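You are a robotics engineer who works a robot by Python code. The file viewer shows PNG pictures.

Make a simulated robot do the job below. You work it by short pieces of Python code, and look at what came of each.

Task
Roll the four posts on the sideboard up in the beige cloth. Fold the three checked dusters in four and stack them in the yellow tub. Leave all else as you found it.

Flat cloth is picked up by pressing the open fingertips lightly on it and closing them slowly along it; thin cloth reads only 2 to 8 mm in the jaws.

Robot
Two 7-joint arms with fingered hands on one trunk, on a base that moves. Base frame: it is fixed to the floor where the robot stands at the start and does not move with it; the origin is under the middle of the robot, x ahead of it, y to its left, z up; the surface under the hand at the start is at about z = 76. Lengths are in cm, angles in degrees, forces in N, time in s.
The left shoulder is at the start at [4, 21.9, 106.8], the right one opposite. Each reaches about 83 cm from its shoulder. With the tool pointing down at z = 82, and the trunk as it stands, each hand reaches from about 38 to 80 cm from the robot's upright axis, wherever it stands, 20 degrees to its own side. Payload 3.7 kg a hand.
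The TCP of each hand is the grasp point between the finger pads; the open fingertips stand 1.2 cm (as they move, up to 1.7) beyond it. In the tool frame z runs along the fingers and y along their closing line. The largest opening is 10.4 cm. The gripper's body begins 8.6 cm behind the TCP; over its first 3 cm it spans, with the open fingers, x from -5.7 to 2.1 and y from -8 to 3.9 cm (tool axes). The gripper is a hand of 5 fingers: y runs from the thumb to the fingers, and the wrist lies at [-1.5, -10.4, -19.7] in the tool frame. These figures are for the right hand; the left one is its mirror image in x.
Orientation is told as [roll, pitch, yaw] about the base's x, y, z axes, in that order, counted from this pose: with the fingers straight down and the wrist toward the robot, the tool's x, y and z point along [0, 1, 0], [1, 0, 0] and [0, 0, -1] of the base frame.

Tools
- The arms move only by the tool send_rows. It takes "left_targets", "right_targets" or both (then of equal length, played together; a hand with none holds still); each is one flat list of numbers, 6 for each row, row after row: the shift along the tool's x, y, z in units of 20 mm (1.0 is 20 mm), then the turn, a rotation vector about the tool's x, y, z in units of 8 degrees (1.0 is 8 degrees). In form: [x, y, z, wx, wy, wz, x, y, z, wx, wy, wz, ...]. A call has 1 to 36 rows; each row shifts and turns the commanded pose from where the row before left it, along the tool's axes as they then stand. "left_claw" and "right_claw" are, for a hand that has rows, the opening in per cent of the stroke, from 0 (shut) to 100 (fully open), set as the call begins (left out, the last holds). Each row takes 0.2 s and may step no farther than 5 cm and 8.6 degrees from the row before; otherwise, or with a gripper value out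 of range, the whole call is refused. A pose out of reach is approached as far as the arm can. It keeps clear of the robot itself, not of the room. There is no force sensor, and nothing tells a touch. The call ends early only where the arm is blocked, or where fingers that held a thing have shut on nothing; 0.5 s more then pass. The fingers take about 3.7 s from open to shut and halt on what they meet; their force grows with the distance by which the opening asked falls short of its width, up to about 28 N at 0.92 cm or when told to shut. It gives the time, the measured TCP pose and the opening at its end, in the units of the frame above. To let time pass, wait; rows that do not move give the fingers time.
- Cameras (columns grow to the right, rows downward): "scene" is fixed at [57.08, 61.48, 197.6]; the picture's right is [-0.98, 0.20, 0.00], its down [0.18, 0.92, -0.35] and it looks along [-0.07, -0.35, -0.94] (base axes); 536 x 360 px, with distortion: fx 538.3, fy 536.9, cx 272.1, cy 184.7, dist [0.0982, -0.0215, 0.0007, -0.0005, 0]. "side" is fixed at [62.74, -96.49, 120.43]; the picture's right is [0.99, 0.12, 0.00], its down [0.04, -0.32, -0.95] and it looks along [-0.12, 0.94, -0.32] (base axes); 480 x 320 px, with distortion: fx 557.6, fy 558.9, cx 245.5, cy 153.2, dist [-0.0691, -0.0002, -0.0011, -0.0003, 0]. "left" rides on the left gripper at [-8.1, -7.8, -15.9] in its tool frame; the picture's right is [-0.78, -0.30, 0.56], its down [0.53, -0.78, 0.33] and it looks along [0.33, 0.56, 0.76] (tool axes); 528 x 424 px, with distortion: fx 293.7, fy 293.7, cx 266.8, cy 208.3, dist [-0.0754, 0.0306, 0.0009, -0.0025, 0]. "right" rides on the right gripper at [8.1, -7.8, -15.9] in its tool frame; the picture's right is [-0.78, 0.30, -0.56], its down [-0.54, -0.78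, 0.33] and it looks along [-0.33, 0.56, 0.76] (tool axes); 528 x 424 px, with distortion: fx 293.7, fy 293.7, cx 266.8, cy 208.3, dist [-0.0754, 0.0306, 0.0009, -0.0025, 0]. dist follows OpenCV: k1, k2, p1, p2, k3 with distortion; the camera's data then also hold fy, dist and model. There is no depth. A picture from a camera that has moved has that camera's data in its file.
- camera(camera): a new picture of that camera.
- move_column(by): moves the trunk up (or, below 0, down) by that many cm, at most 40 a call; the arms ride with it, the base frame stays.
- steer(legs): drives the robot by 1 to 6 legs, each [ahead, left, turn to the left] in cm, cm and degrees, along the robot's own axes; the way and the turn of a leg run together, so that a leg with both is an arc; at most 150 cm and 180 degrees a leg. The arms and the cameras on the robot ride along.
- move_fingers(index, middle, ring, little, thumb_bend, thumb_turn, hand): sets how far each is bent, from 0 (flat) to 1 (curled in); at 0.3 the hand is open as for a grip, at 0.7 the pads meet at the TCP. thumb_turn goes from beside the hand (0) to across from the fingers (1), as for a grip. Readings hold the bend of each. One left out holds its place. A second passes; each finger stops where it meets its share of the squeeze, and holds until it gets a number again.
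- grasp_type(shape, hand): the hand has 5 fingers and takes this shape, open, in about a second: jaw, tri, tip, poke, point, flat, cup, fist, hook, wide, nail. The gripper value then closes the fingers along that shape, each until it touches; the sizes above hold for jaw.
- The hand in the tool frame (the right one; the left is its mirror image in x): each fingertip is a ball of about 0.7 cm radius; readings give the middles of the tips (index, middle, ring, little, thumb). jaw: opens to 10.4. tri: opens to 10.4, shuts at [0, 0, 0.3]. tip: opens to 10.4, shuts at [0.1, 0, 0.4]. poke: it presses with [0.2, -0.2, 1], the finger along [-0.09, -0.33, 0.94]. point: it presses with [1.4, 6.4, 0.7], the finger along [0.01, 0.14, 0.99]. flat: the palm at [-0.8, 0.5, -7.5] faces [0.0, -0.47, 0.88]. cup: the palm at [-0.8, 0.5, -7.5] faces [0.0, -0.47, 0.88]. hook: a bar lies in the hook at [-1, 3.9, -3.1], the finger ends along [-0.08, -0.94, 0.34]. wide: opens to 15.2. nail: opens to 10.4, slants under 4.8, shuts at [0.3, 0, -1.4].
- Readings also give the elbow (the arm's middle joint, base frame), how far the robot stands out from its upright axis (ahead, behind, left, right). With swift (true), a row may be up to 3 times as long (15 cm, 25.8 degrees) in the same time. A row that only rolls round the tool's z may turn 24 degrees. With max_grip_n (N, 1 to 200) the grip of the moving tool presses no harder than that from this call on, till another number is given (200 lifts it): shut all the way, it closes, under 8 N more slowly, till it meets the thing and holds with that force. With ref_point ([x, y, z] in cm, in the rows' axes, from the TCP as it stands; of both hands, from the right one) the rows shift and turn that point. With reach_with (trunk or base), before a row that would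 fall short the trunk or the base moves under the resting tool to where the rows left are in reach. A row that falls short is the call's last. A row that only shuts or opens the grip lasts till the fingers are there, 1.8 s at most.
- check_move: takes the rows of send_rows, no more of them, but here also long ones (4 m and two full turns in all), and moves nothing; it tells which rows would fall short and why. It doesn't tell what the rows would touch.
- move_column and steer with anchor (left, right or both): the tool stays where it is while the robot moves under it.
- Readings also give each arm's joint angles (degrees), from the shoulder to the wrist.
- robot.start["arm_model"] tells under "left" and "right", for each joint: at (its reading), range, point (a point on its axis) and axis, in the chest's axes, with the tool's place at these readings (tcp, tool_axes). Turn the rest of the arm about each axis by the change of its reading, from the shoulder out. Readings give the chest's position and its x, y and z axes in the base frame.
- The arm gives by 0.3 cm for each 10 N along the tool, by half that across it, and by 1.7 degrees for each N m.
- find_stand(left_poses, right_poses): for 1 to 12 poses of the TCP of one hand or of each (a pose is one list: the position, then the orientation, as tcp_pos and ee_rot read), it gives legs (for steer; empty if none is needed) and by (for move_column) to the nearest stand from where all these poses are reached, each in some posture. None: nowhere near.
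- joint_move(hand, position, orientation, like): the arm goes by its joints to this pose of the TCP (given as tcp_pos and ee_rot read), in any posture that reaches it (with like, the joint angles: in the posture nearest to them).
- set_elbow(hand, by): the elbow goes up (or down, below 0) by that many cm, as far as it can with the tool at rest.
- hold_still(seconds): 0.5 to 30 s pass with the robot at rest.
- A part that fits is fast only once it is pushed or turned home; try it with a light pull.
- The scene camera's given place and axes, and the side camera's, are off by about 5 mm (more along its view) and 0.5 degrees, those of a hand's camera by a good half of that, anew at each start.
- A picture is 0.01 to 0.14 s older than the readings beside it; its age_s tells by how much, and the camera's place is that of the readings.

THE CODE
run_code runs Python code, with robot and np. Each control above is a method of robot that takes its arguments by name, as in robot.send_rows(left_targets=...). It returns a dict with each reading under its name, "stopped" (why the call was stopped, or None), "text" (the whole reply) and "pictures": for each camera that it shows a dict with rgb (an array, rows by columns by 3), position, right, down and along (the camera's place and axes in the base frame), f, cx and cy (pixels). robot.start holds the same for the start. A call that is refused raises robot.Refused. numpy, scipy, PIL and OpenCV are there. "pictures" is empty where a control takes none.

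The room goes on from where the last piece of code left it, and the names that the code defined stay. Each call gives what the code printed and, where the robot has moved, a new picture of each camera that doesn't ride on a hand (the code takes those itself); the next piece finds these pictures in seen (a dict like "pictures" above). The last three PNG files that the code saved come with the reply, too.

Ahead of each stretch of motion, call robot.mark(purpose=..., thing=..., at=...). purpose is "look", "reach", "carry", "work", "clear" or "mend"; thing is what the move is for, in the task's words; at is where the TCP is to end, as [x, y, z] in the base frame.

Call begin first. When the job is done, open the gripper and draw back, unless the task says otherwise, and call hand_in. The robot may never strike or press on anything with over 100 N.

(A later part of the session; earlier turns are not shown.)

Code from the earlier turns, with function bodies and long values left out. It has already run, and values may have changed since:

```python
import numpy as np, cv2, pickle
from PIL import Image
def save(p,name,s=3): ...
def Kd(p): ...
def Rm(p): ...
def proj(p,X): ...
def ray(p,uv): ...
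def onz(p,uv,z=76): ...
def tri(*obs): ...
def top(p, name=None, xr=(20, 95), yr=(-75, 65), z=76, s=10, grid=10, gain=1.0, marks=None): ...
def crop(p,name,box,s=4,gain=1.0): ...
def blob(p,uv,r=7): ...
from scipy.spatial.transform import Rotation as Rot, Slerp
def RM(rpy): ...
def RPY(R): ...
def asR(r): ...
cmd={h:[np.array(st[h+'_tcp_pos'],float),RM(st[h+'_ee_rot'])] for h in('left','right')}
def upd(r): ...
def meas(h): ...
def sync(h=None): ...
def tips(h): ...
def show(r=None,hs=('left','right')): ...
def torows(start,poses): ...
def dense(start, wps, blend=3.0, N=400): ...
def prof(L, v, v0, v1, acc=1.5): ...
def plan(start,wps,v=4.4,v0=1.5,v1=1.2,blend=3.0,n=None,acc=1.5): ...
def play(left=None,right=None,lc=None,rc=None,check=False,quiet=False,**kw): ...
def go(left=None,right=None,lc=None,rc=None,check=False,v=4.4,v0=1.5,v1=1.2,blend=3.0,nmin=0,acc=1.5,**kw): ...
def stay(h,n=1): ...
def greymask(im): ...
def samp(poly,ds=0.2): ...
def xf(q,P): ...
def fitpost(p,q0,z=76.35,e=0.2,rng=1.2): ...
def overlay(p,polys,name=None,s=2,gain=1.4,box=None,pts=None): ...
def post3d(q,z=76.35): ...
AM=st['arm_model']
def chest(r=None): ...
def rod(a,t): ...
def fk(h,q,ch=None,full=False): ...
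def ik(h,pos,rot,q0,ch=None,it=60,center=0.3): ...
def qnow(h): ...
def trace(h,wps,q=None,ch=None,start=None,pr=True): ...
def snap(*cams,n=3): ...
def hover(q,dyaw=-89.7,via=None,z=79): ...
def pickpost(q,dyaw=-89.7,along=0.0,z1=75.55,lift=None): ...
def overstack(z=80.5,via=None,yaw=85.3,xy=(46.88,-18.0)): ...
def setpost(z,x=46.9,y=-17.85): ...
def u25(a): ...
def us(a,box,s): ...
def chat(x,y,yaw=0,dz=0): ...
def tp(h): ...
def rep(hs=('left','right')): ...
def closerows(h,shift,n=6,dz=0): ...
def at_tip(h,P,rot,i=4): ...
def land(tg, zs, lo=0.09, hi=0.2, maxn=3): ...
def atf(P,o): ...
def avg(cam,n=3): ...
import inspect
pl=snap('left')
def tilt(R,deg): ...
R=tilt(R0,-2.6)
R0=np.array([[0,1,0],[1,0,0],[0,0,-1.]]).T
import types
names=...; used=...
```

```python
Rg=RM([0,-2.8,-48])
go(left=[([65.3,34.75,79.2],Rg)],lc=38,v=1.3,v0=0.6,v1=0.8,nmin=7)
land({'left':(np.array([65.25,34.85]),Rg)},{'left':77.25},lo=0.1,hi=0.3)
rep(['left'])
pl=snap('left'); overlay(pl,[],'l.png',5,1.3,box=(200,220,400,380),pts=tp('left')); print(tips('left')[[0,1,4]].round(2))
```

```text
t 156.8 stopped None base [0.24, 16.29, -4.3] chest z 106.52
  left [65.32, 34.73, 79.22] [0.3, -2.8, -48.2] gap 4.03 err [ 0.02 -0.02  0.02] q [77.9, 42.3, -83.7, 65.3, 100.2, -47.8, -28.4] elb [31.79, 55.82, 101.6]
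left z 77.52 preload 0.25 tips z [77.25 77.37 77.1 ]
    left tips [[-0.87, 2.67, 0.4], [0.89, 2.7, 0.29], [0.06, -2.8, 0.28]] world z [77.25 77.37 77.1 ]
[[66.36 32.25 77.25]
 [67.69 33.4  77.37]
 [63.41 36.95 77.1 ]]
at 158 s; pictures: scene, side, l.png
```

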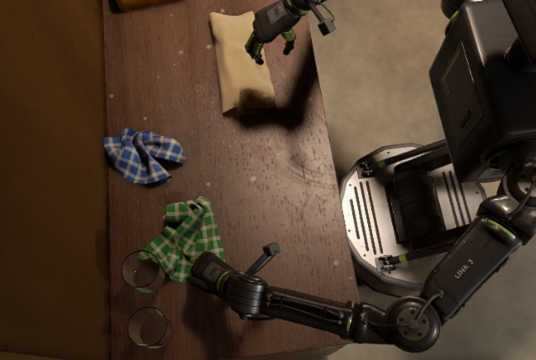

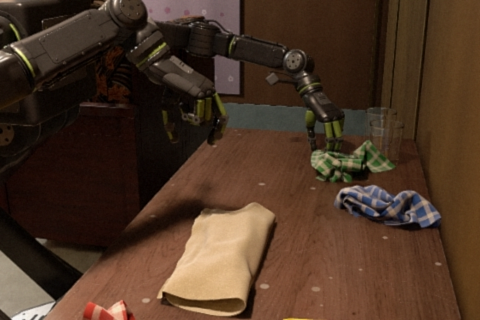

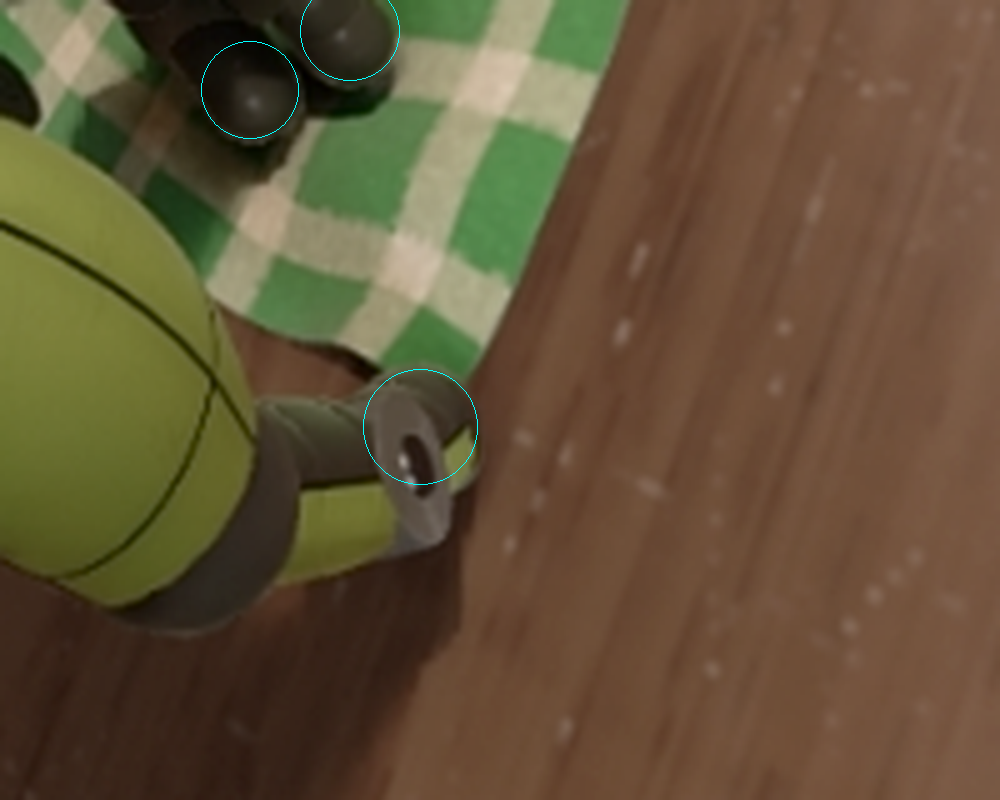

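```python
p=cmd['left'][0].copy(); Rg=RM([0,-1.4,-48]); d=Rg[:,1]*[1,1,0]; d/=np.linalg.norm(d)
rows=[(p+d*1.5*min(1,(i+1)/7)+[0,0,-0.02],Rg) for i in range(9)]
play(left=rows,lc=0,max_grip_n=15); rep(['left'])
pl=snap('left'); overlay(pl,[],'l.png',5,1.3,box=(200,200,400,380),pts=tp('left')); print(tips('left')[[0,1,4]].round(2))
```

```text
t 160.2 stopped None base [0.24, 16.29, -4.3] chest z 106.55
  left [66.27, 33.71, 77.58] [0.0, -1.6, -48.1] gap 0.0 err [ 0.02 -0.03  0.35] q [76.6, 37.9, -83.2, 59.4, 100.1, -48.4, -30.2] elb [32.9, 53.79, 100.8]
    left tips [[-0.95, 0.1, 0.4], [0.9, 0.19, 0.43], [0.03, -1.05, 0.51]] world z [77.18 77.16 77.04]
[[65.64 32.99 77.18]
 [67.07 34.16 77.16]
 [65.6  34.5  77.04]]
at 160 s; pictures: scene, side, l.png
```

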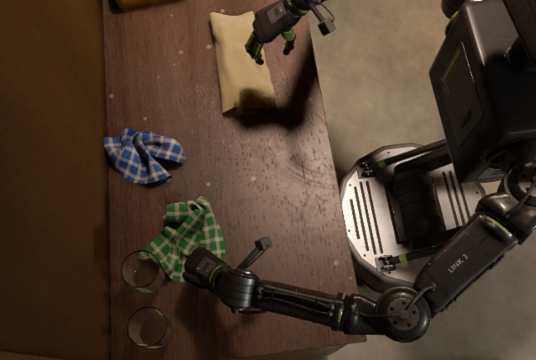

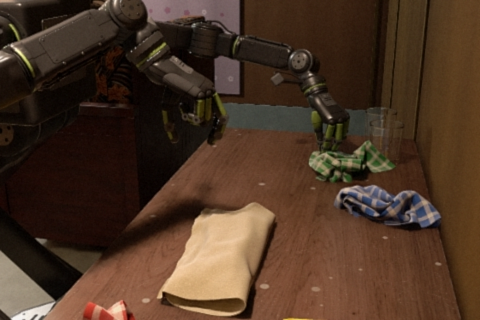

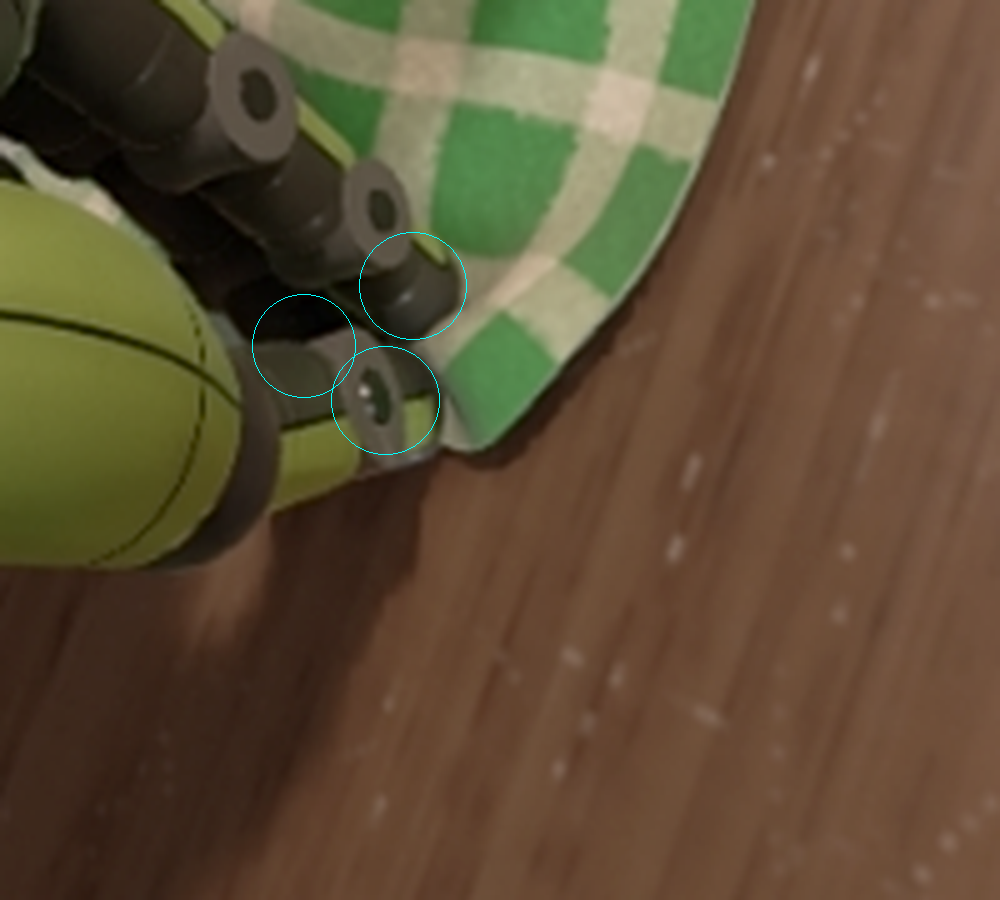

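```python
robot.mark(purpose='work',thing='green duster',at=[65,31.5,82])
p=cmd['left'][0]
go(left=[(p+[0,0,1.2],),(p+[-1.0,-1.8,4.8],)],v=1.6,v0=0.5,v1=0.8,blend=1,acc=0.5)
pl=snap('left'); overlay(pl,[],'l.png',2,1.3,pts=tp('left')); rep(['left'])
```

```text
t 161.7 stopped None base [0.24, 16.29, -4.3] chest z 106.62
  left [65.19, 31.93, 82.04] [0.1, -1.6, -48.1] gap 0.0 err [-0.06 -0.01  0.01] q [82.0, 39.9, -85.3, 67.1, 97.7, -50.5, -21.7] elb [32.81, 54.69, 103.3]
    left tips [[-1.06, -0.08, 0.27], [0.98, -0.09, 0.41], [-0.06, 0.01, 0.17]] world z [81.77 81.63 81.87]
at 162 s; pictures: scene, side, l.png
```

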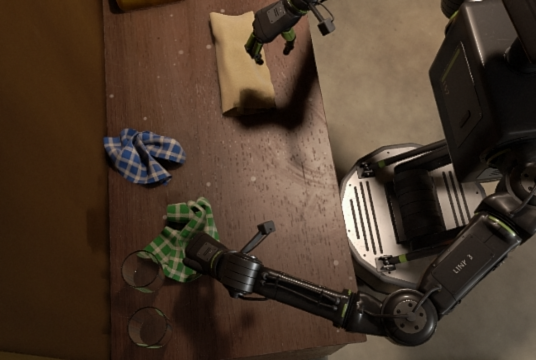

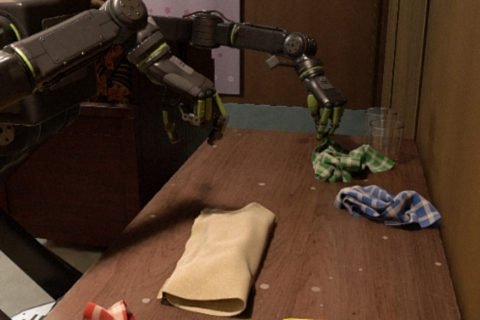

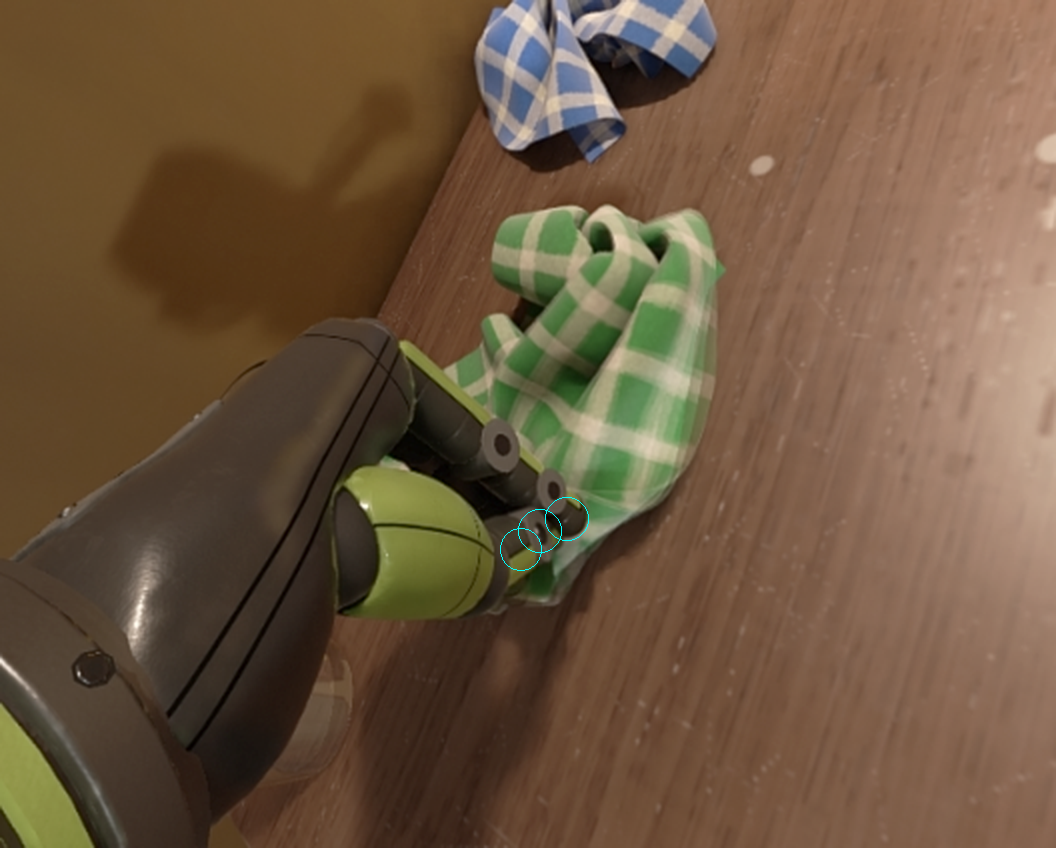

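```python
pl,pd,ps=snap('left','side','scene'); overlay(pl,[],'l.png',2,1.3,pts=tp('left')); crop(pd,'s.png',(270,80,420,200),7,1.3)
top(ps,'t.png',xr=(56,88),yr=(10,46),z=76.35,s=25,grid=5,gain=1.3)
r=robot.camera(camera='left'); print(r['text']); print(robot.start['text'][:3000])
```

```text
taken
time_s: 0.0
left_tcp_pos: [43.85, 34.79, 99.85]
left_ee_rot: [0.1, -0.3, 0.1]
left_finger_gap: 10.37
left_shape: jaw
left_bend: [0.3, 0.3, 0.3, 0.3, 0.3, 0.97]
left_fingertips: [[-0.58, 5.81, 0.33], [1.08, 5.88, 0.4], [2.85, 5.96, -0.03], [4.27, 5.67, -1.88], [0.04, -5.91, 0.18]]
left_joint angles: [54.8, 65.4, -18.1, 118.1, 69.3, -101.6, 33.6]
left_elbow: [16.3, 50.52, 100.39]
right_tcp_pos: [59.29, -10.34, 96.81]
right_ee_rot: [-0.5, 0.2, -0.3]
right_finger_gap: 10.37
right_shape: jaw
right_bend: [0.3, 0.3, 0.3, 0.3, 0.3, 0.97]
right_fingertips: [[0.54, 5.78, 0.28], [-1.11, 5.99, 0.43], [-2.8, 5.93, 0.06], [-4.26, 5.65, -1.9], [0.03, -5.88, 0.24]]
right_joint angles: [85.5, 25.7, -64.6, 87.4, -127.0, 92.5, -127.5]
right_elbow: [33.31, -34.01, 105.31]
trunk travel left (down, up): [-30.5, 16.7]
robot x, y, heading: [-0.26, -0.07, 0.1]
stands out: [67.0, 40.0, 58.0, 41.0]
chest position: [0.2, 0.13, 106.7]
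chest axes: [[1.0, 0.0, -0.0018], [0.0, 1.0, -0.0012], [0.0018, 0.0012, 1.0]]
at 163 s; pictures: l.png, s.png, t.png
```

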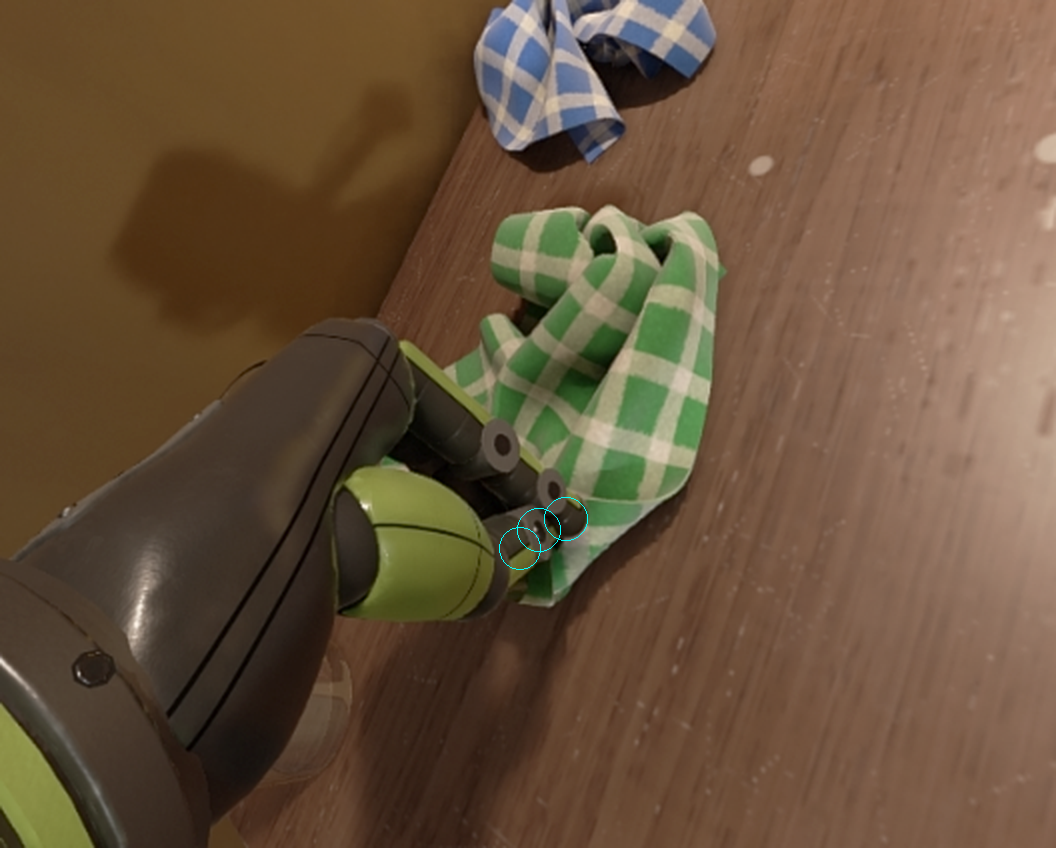

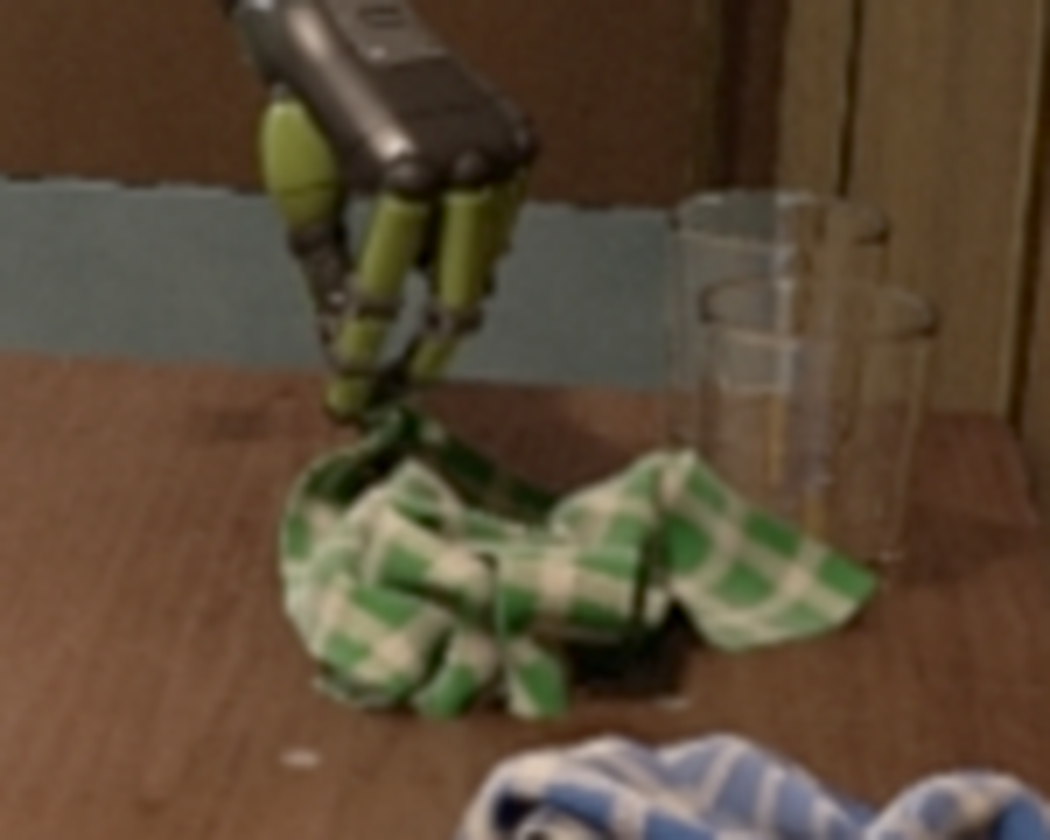

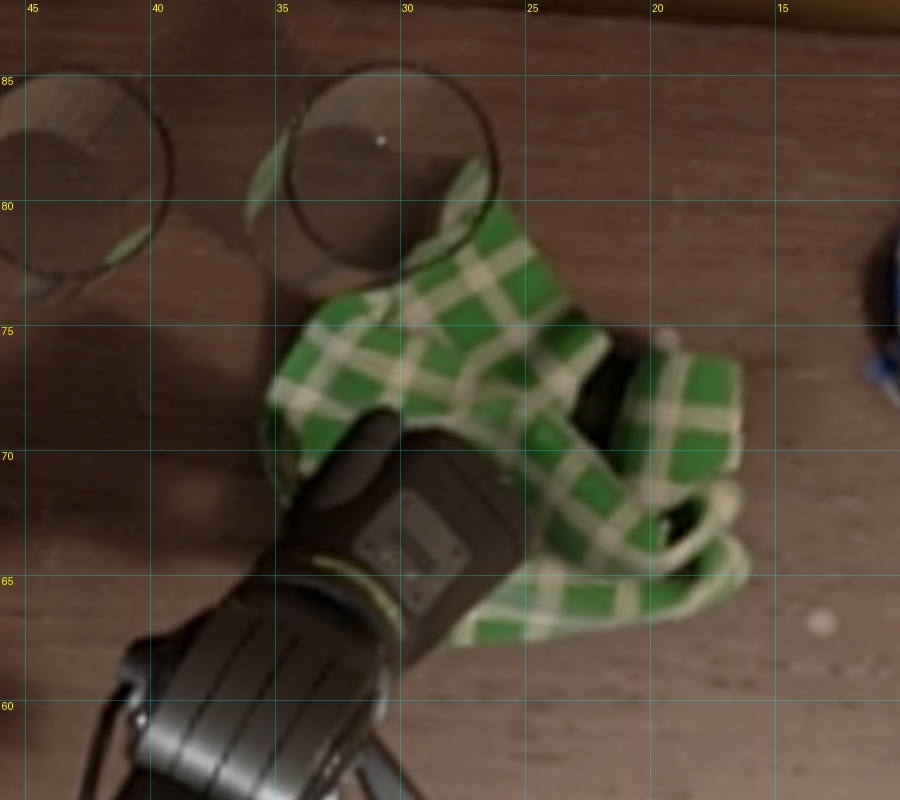

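```python
robot.mark(purpose='work',thing='green duster',at=[61,29.5,90])
go(left=[([61.5,29.5,90],RM([0,-1,-48]))],v=2.0,v0=0.6,v1=1.0,acc=0.6)
pl,pd=snap('left','side',n=1); overlay(pl,[],'l.png',2,1.3,pts=tp('left')); crop(pd,'s.png',(240,50,420,200),6,1.3); rep(['left'])
```

```text
t 164.6 stopped None base [0.24, 16.29, -4.3] chest z 106.58
  left [61.41, 29.43, 89.96] [-0.1, -1.3, -48.2] gap 0.0 err [-0.09 -0.07 -0.04] q [91.1, 43.6, -86.1, 80.5, 95.1, -56.6, -8.1] elb [31.91, 56.42, 107.2]
    left tips [[-1.06, -0.08, 0.27], [1.06, -0.1, 0.25], [-0.11, 0.16, -0.05]] world z [89.69 89.71 90.01]
at 165 s; pictures: scene, side, l.png, s.png
```

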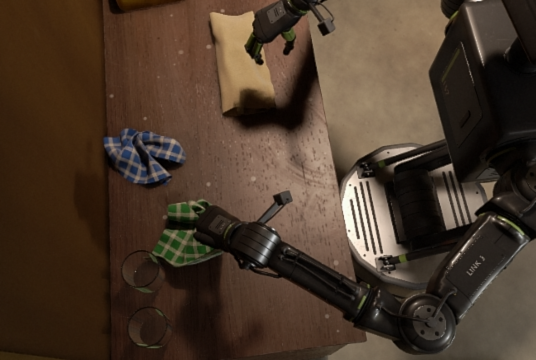

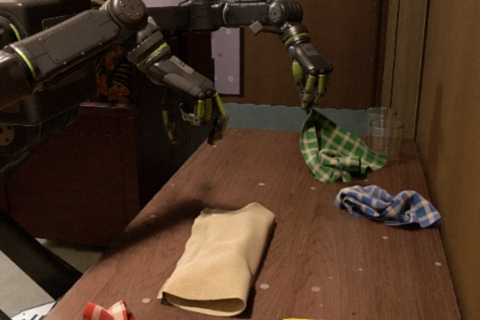

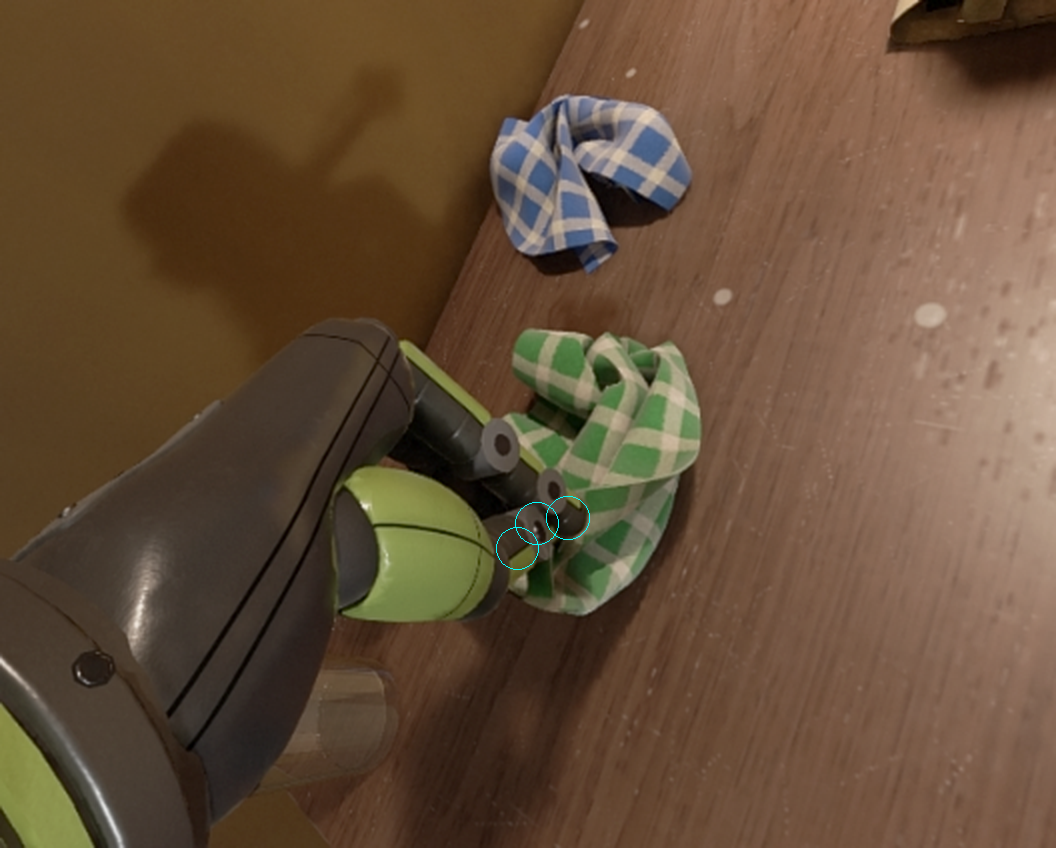

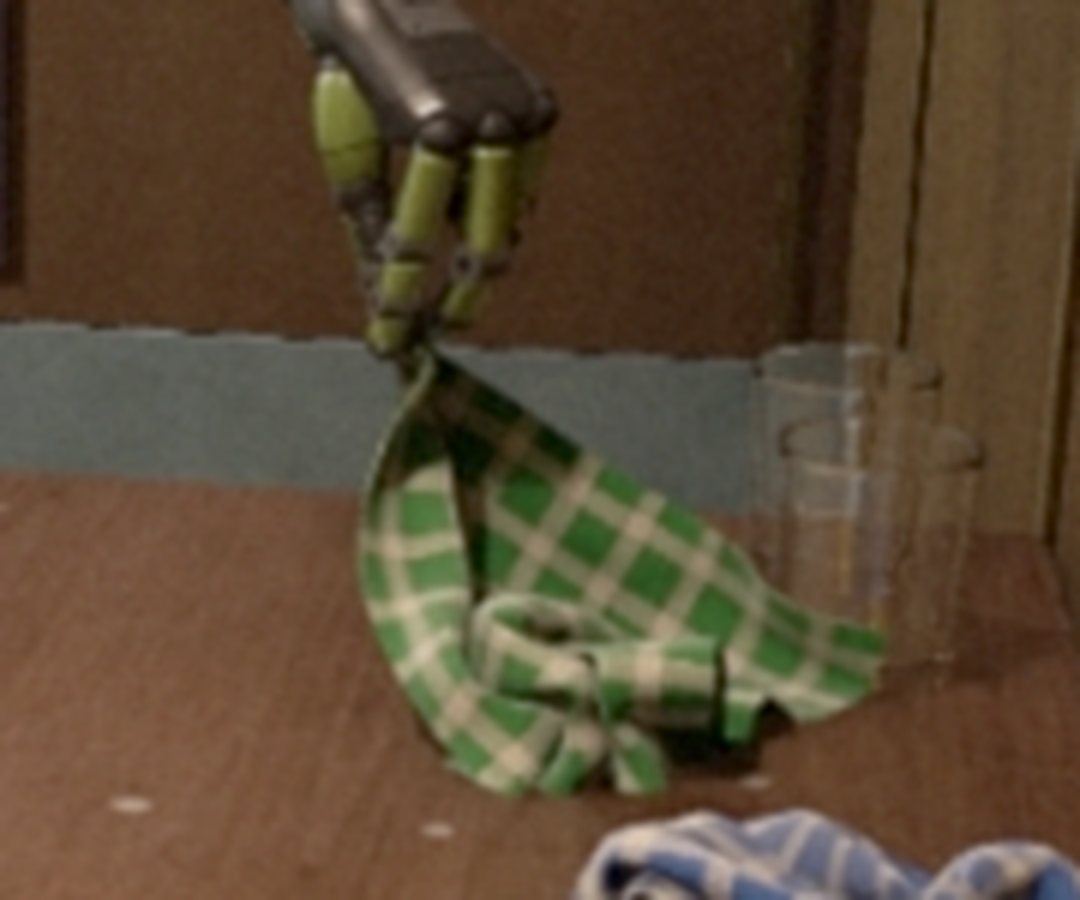

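```python
print(AM['left']['range'],AM['right']['range'])
for rot in ([0,0,-40],[0,-25,-30]):
    trace('left',[([54,26,102],[0,0,-40]),([50,24,114],rot)])
print()
for rot in ([45,0,0],[60,0,0],[80,0,0],[60,0,-30],[60,0,30],[80,0,-30],[80,0,30],[0,-60,60],[0,-70,30],[0,-70,90]):
    print(rot); trace('right',[([48,6,92],rot),([50,18,89],rot)])
```

```text
[[-66.0, 170.0], [-23.0, 147.0], [-147.0, 147.0], [2.0, 144.0], [-164.0, 164.0], [-115.0, 115.0], [-172.0, 172.0]] [[-66.0, 170.0], [-23.0, 147.0], [-147.0, 147.0], [2.0, 144.0], [-164.0, 164.0], [-115.0, 115.0], [-172.0, 172.0]]
left [ 54  26 102] [  0.   0. -40.] q [101.  44. -77.  96.  88. -74.  19.] err 0.0 elb [ 31.  56. 112.] wr [ 47.  34. 122.]
left [ 50  24 114] [  0.   0. -40.] q [117.  38. -77.  90.  99. -84.  22.] err 0.0 elb [ 30.  54. 119.] wr [ 43.  32. 134.]
left [ 54  26 102] [  0.   0. -40.] q [101.  44. -77.  96.  88. -74.  19.] err 0.0 elb [ 31.  56. 112.] wr [ 47.  34. 122.]
left [ 50  24 114] [ -0. -25. -30.] q [108.  50. -69. 115.  74. -70.  45.] err 0.0 elb [ 28.  59. 114.] wr [ 35.  34. 127.]

[45, 0, 0]
right [48  6 92] [45.  0.  0.] q [  73.   55.  -73.  117. -113.   44. -102.] err 0.0 elb [ 20. -32. 101.] wr [ 38.  -9. 105.]
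right [50 18 89] [45.  0.  0.] q [  71.   33.  -77.  110. -133.   49.  -85.] err 0.0 elb [ 28. -24.  98.] wr [ 40.   3. 102.]
[60, 0, 0]
right [48  6 92] [60.  0.  0.] q [  64.   58.  -70.  116. -106.   27. -106.] err 0.0 elb [ 17. -33.  99.] wr [ 38. -12. 101.]
right [50 18 89] [60.  0.  0.] q [  53.   33.  -61.  109. -133.   40.  -93.] err 0.0 elb [ 24. -24.  91.] wr [40.  0. 98.]
[80, 0, 0]
right [48  6 92] [80.  0. -0.] q [  33.   50.  -41.  111.  -83.   24. -133.] err 0.0 elb [ 14. -30.  89.] wr [ 38. -14.  94.]
right [50 18 89] [80.  0. -0.] q [  38.   31.  -51.  105. -121.   22. -106.] err 0.0 elb [ 19. -22.  85.] wr [40. -2. 91.]
[60, 0, -30]
right [48  6 92] [ 60.   0. -30.] q [  42.   45.  -49.  133. -161.   65.  -61.] err 0.0 elb [ 18. -29.  90.] wr [ 30.  -4. 101.]
right [50 18 89] [ 60.   0. -30.] q [  84.   27. -102.  121. -163.   70.  -17.] err 4.3 elb [ 30. -21. 103.] wr [32.  8. 98.]
[60, 0, 30]
right [48  6 92] [60.  0. 30.] q [  47.   33.  -31.   89.  -78.   73. -161.] err 0.0 elb [ 22. -24.  89.] wr [ 48. -15. 101.]
right [50 18 89] [60.  0. 30.] q [  52.   22.  -46.   83.  -84.   59. -157.] err 0.0 elb [ 26. -18.  89.] wr [50. -3. 98.]
[80, 0, -30]
right [48  6 92] [ 80.   0. -30.] q [   4.    6.   -8.  130. -155.   53. -108.] err 0.0 elb [ 7. -9. 75.] wr [29. -6. 94.]
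right [50 18 89] [ 80.   0. -30.] q [  -1.  -22.  -15.  119. -163.   46. -127.] err 2.8 elb [ 5.  6. 77.] wr [31.  6. 91.]
[80, 0, 30]
right [48  6 92] [80.  0. 30.] q [  38.   22.  -16.   81.  -74.   79. -161.] err 0.0 elb [ 21. -19.  84.] wr [ 49. -16.  94.]
right [50 18 89] [80.  0. 30.] q [  40.   12.  -28.   75.  -79.   67. -163.] err 0.0 elb [ 24. -13.  84.] wr [51. -4. 91.]
[0, -60, 60]
right [48  6 92] [  0. -60.  60.] q [  69.   59.  -90.  108. -140.  -24. -147.] err 0.0 elb [ 17. -33. 100.] wr [ 38. -14.  93.]
right [50 18 89] [  0. -60.  60.] q [  53.   38.  -73.  103. -145.   -9. -155.] err 0.0 elb [ 22. -25.  91.] wr [40. -2. 90.]
[0, -70, 30]
right [48  6 92] [  0. -70.  30.] q [   5.   27.  -23.  124. -163.    8. -168.] err 0.0 elb [  6. -20.  78.] wr [30. -6. 89.]
right [50 18 89] [  0. -70.  30.] q [   7.    5.  -32.  112. -163.    9. -171.] err 5.2 elb [ 8. -8. 75.] wr [32.  5. 86.]
[0, -70, 90]
right [48  6 92] [ -0. -70.  90.] q [  43.   -4.   20.   64.  -85.  106. -171.] err 21.1 elb [26. -6. 85.] wr [ 53. -16.  90.]
right [50 18 89] [ -0. -70.  90.] q [  46.  -10.    9.   48.  -86.   93. -171.] err 25.2 elb [27. -3. 86.] wr [56. -4. 86.]
at 165 s; pictures: none, as the robot has not moved
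```

```python
robot.mark(purpose='work',thing='green duster',at=[50,25,114])
W=dict(left=[([55,27,100],[0,0,-44]),([50,25,114],[0,0,-40])],right=[([47,3,92],[58,0,0])])
c=go(**W,check=True)
if 'every row' in c['text']:
    go(**W,v=2.6,v0=0.8,v1=0.6,acc=0.6,rc=60)
    robot.hold_still(seconds=0.8)
    pl,pr,pd,ps=snap('left','right','side','scene'); overlay(pl,[],'l.png',2,1.3,pts=tp('left')); overlay(pr,[],'r.png',2,1.3,pts=tp('right')); crop(pd,'s.png',(120,0,360,220),4,1.3); rep()
```

```text
every row is in reach
left fingertips at the last pose, as now bent (base frame): [[49.3, 24.2, 113.7], [50.4, 25.8, 113.7], [51.2, 27.3, 120.6], [51.9, 28.1, 121.1], [50.0, 24.7, 114.0]]
right fingertips at the last pose, as now bent (base frame): [[50.1, 3.7, 92.6], [50.1, 2.8, 91.1], [46.3, -3.2, 92.8], [46.2, -4.3, 92.2], [43.8, 3.1, 91.8]]
t 169.0 stopped None base [0.24, 16.29, -4.3] chest z 106.57
  left [49.94, 24.85, 113.93] [0.0, 0.2, -40.1] gap 0.0 err [-0.06 -0.15 -0.07] q [118.5, 39.4, -78.5, 90.0, 100.8, -83.9, 20.7] elb [29.89, 54.69, 119.29]
  right [47.03, 2.84, 91.98] [57.9, -0.2, -0.3] gap 6.02 err [ 0.03 -0.16 -0.02] q [52.3, 61.0, -54.6, 117.3, -100.2, 34.0, -116.0] elb [14.5, -33.7, 97.2]
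    left tips [[-1.06, -0.08, 0.27], [1.06, -0.1, 0.25], [-0.11, 0.16, -0.05]] world z [113.66 113.68 113.98]
    right tips [[0.93, 3.78, 0.4], [-0.85, 3.82, 0.43], [-0.03, -3.9, 0.22]] world z [92.57 91.04 91.82]
at 172 s; pictures: scene, side, l.png, r.png, s.png
```

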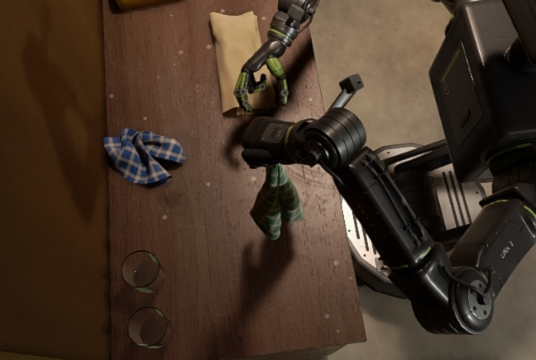

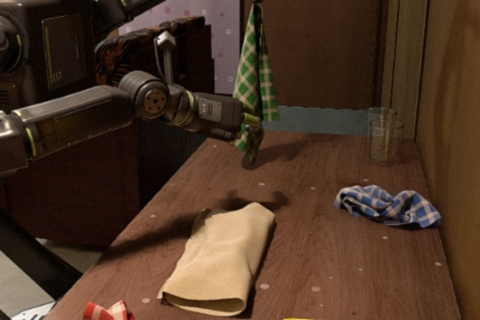

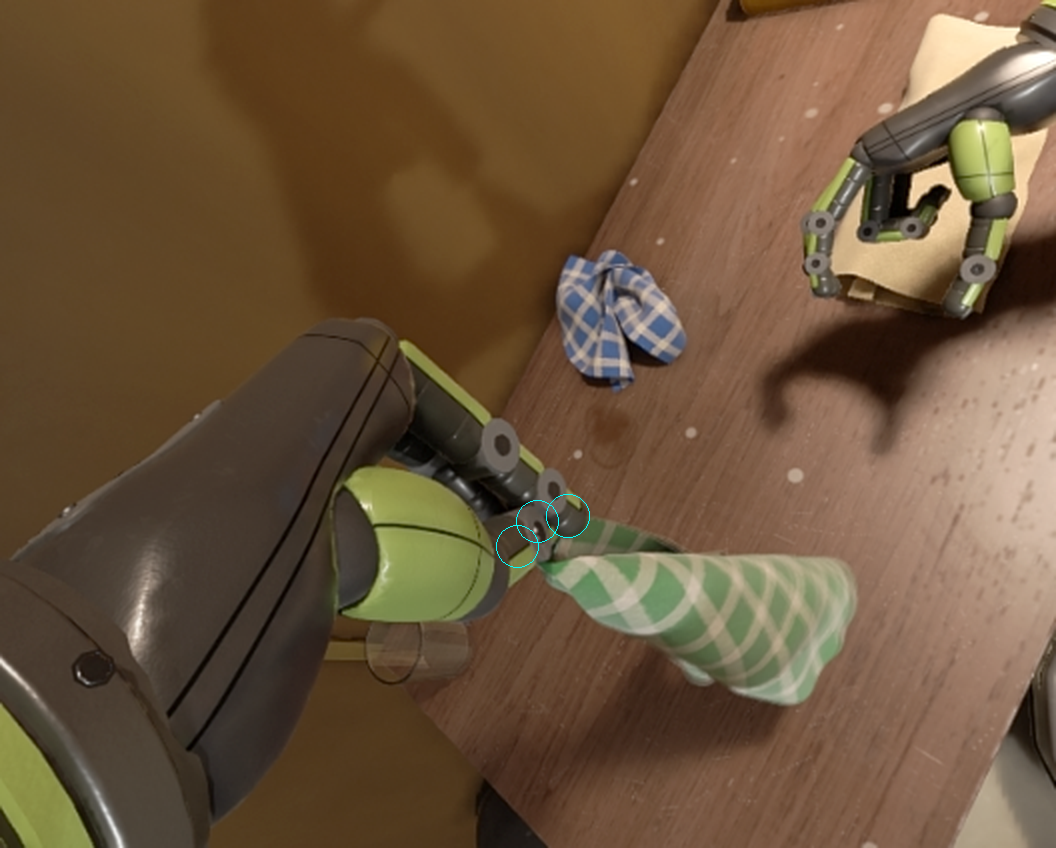

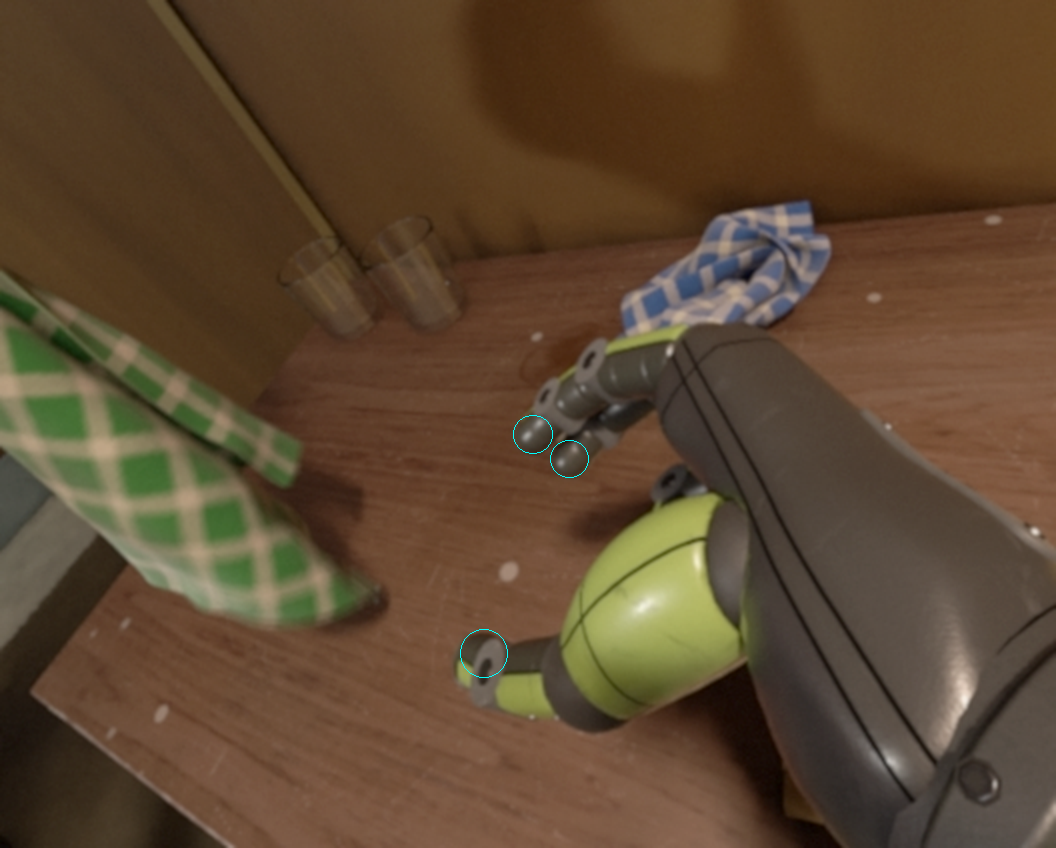

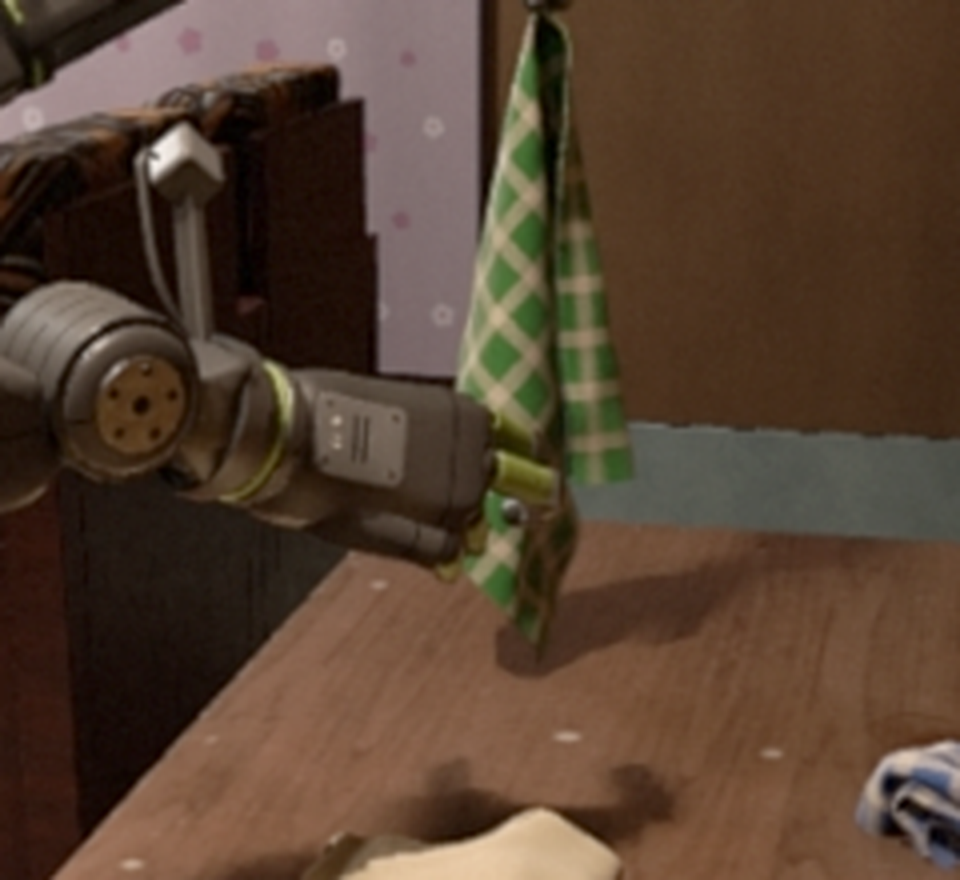

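```python
pl,pr,pd,ps=snap('left','right','side','scene')
crop(pr,'r.png',(0,120,220,340),5,1.4); crop(pd,'s.png',(220,40,310,180),7,1.4)
I=Image.new('RGB',(1500,720)); I.paste(crop(ps,None,(235,155,315,245),8,1.5),(0,0)); I.paste(crop(pl,None,(260,230,440,370),4.7,1.3),(650,0)); I.save('t.png')
```

```text
at 176 s; pictures: r.png, s.png, t.png
```

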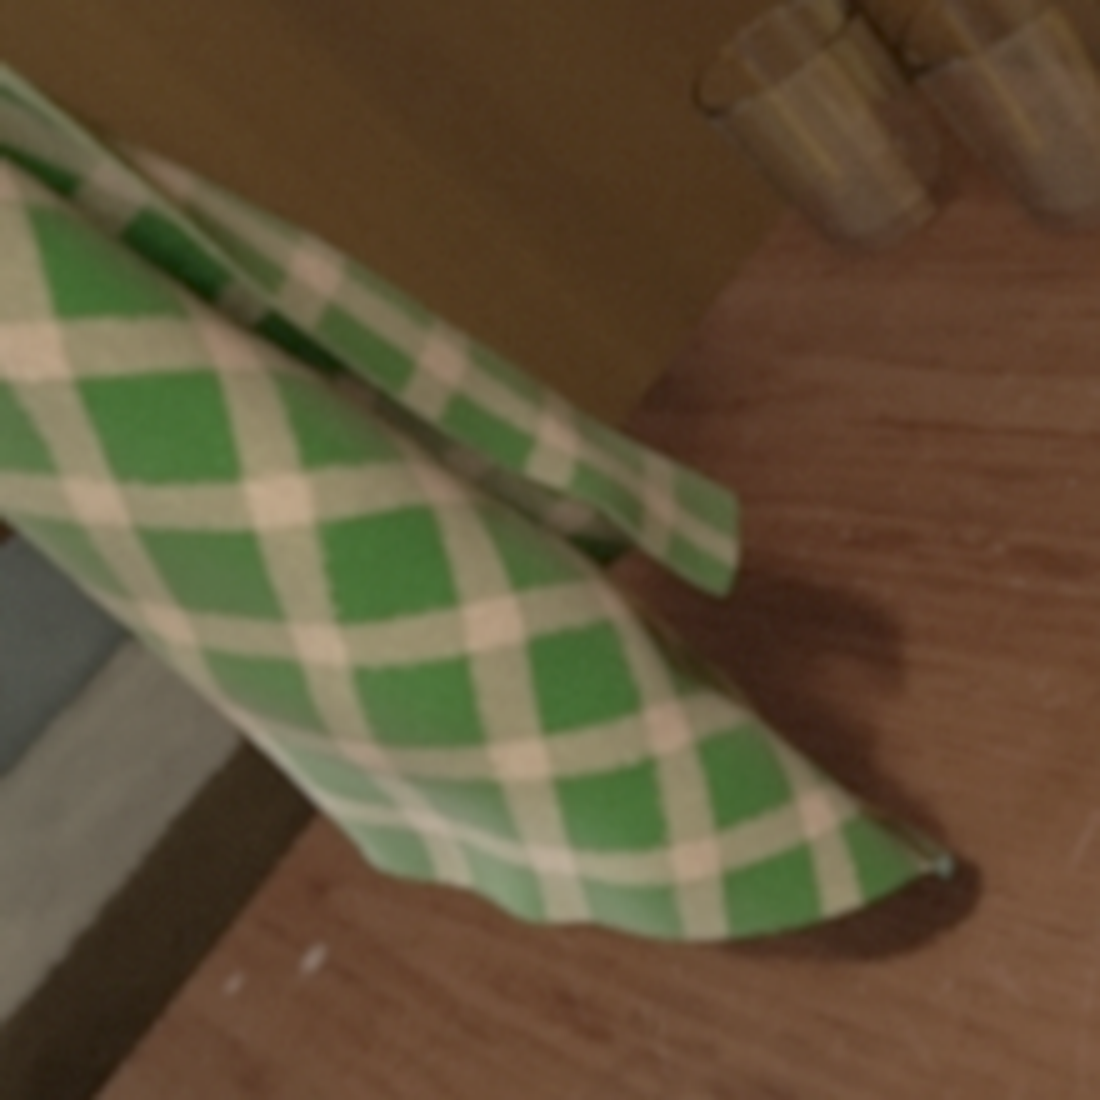

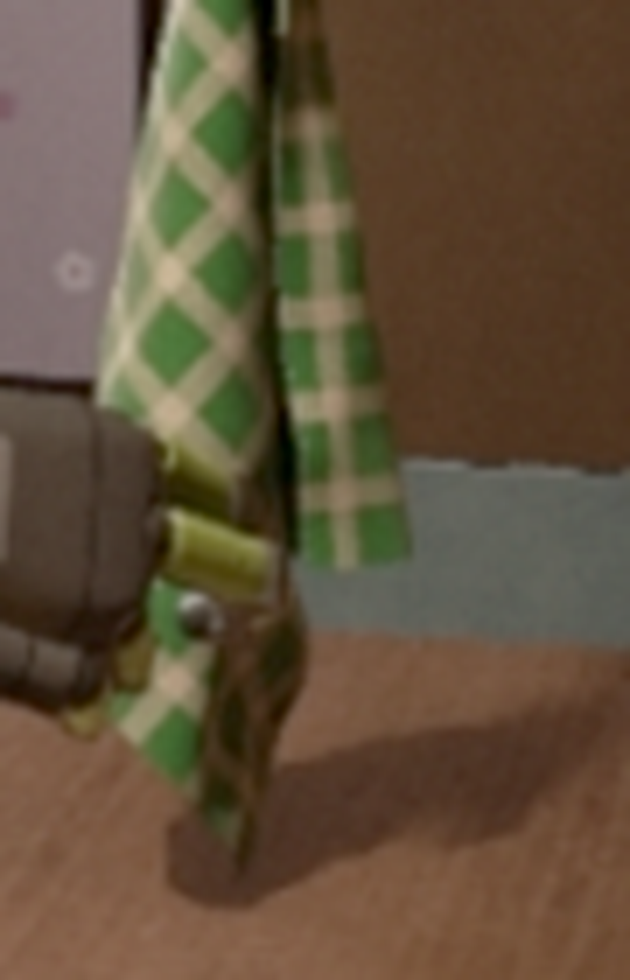

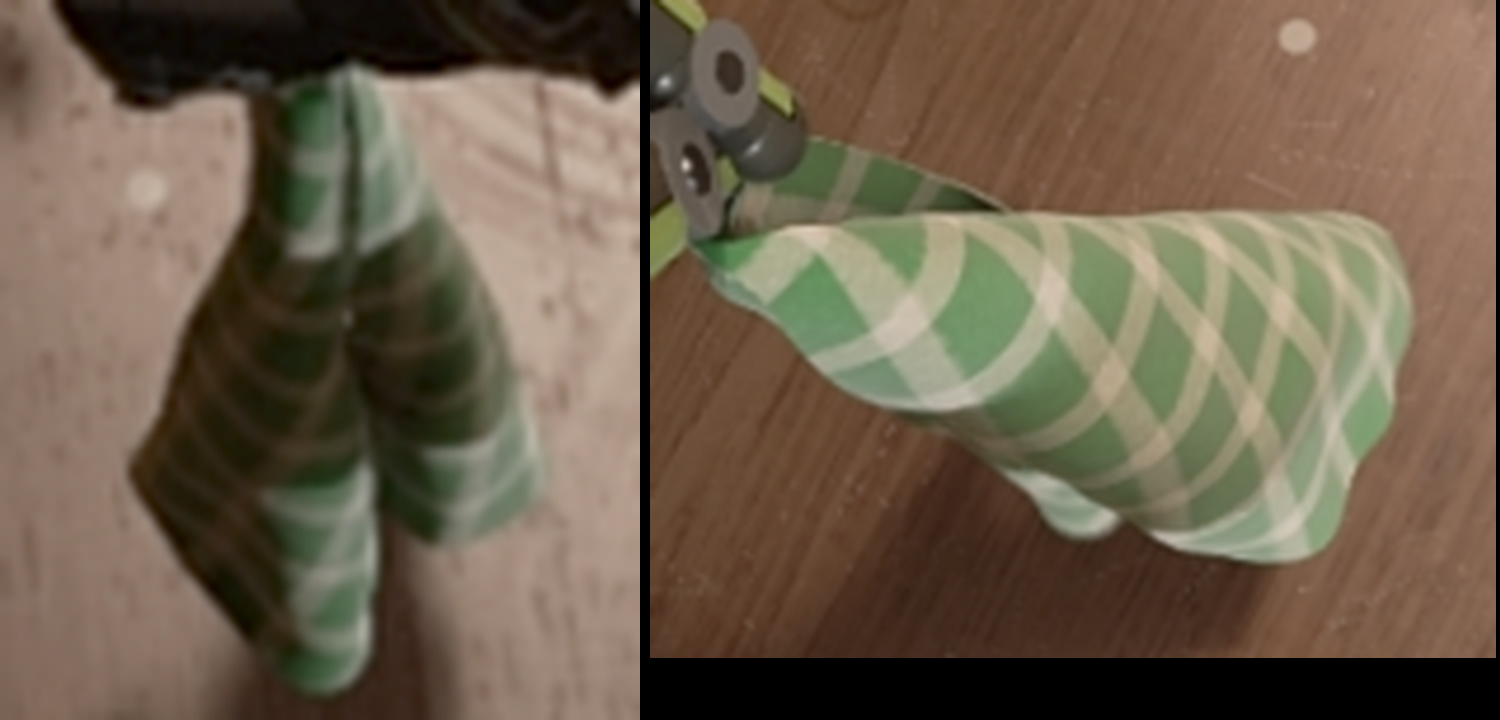

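```python
br=(0,120);bs=(220,40)
P={}
for n,a,b in [('corner',(722,597),(302,567)),('fold',(738,500),(412,556)),('x1',(657,503),(338,494)),('x2',(558,440),(332,403)),('x3',(442,358),(325,313)),('x4',(316,268),(318,216)),('e2',(538,478),(290,406)),('bottom',(945,868),(240,870))]:
    P[n]=tri((pr,us(a,br,5)),(pd,us(b,bs,7))); print(n,P[n])
print(tri((pr,us((738,500),br,5)),(pd,us((412,556),bs,7)),(ps,us((130,470),(235,155),8))))
for uv in [(320,690),(540,480),(440,545)]: print(uv,[onz(ps,us(uv,(235,155),8),z).round(1) for z in (82,86)])
```

```text
corner (array([51.63, 22.06, 87.43]), [0.08, 0.08])
fold (array([54.88, 24.29, 87.15]), [0.23, 0.23])
x1 (array([52.68, 23.02, 89.59]), [0.06, 0.06])
x2 (array([52.38, 23.36, 92.34]), [0.16, 0.16])
x3 (array([52.13, 23.72, 95.18]), [0.11, 0.11])
x4 (array([51.86, 23.9 , 98.12]), [0.19, 0.19])
e2 (array([51.15, 22.72, 92.43]), [0.08, 0.08])
bottom (array([49.77, 21.24, 77.48]), [0.1, 0.1])
(array([54.93, 25.55, 86.62]), [0.56, 0.38, 0.41])
(320, 690) [array([50.5, 31.6, 82. ]), array([50.8, 32.7, 86. ])]
(540, 480) [array([43.3, 26.9, 82. ]), array([43.8, 28.1, 86. ])]
(440, 545) [array([46.4, 28.2, 82. ]), array([46.8, 29.4, 86. ])]
at 176 s; pictures: none, as the robot has not moved
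```

```python
for uv,z in [((820,812),80.1),((665,728),84.3),((490,625),88.5),((277,500),92.7),((612,595),87),((432,478),91.5)]:
    print(uv,onz(pr,us(uv,br,5),z).round(1),onz(pr,us(uv,br,5),z+1).round(1), (proj(pd,onz(pr,us(uv,br,5),z))-bs+.5)*7)
for rot in ([62,0,-10],[62,0,-20]):
    trace('right',[([52.5,18,90.3],rot),([52.8,22.9,89.1],rot)])
```

```text
(820, 812) [49.7 23.6 80.1] [49.3 22.5 81.1] [243.3680367  771.54405289]
(665, 728) [49.6 25.5 84.3] [49.1 24.1 85.3] [247.02796785 631.49309457]
(490, 625) [49.7 27.8 88.5] [49.1 26.  89.5] [259.29845572 489.61297127]
(277, 500) [50.2 31.5 92.7] [49.4 28.9 93.7] [286.33023337 340.44326903]
(612, 595) [51.7 26.5 87. ] [51.1 24.9 88. ] [315.53916718 545.66231261]
(432, 478) [51.8 28.5 91.5] [51.  26.3 92.5] [326.45617513 397.21627373]
right [52.5 18.  90.3] [ 62.  -0. -10.] q [  46.   26.  -52.  110. -147.   50.  -85.] err 0.0 elb [ 23. -20.  87.] wr [39.  2. 98.]
right [52.8 22.9 89.1] [ 62.  -0. -10.] q [  46.   19.  -55.  106. -154.   50.  -82.] err 0.0 elb [ 25. -16.  86.] wr [39.  7. 97.]
right [52.5 18.  90.3] [ 62.   0. -20.] q [  46.   24.  -55.  114. -163.   58.  -70.] err 0.1 elb [ 24. -19.  87.] wr [36.  5. 98.]
right [52.8 22.9 89.1] [ 62.   0. -20.] q [  56.   21.  -70.  109. -163.   58.  -54.] err 3.0 elb [ 27. -17.  90.] wr [37.  9. 97.]
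at 176 s; pictures: none, as the robot has not moved
```

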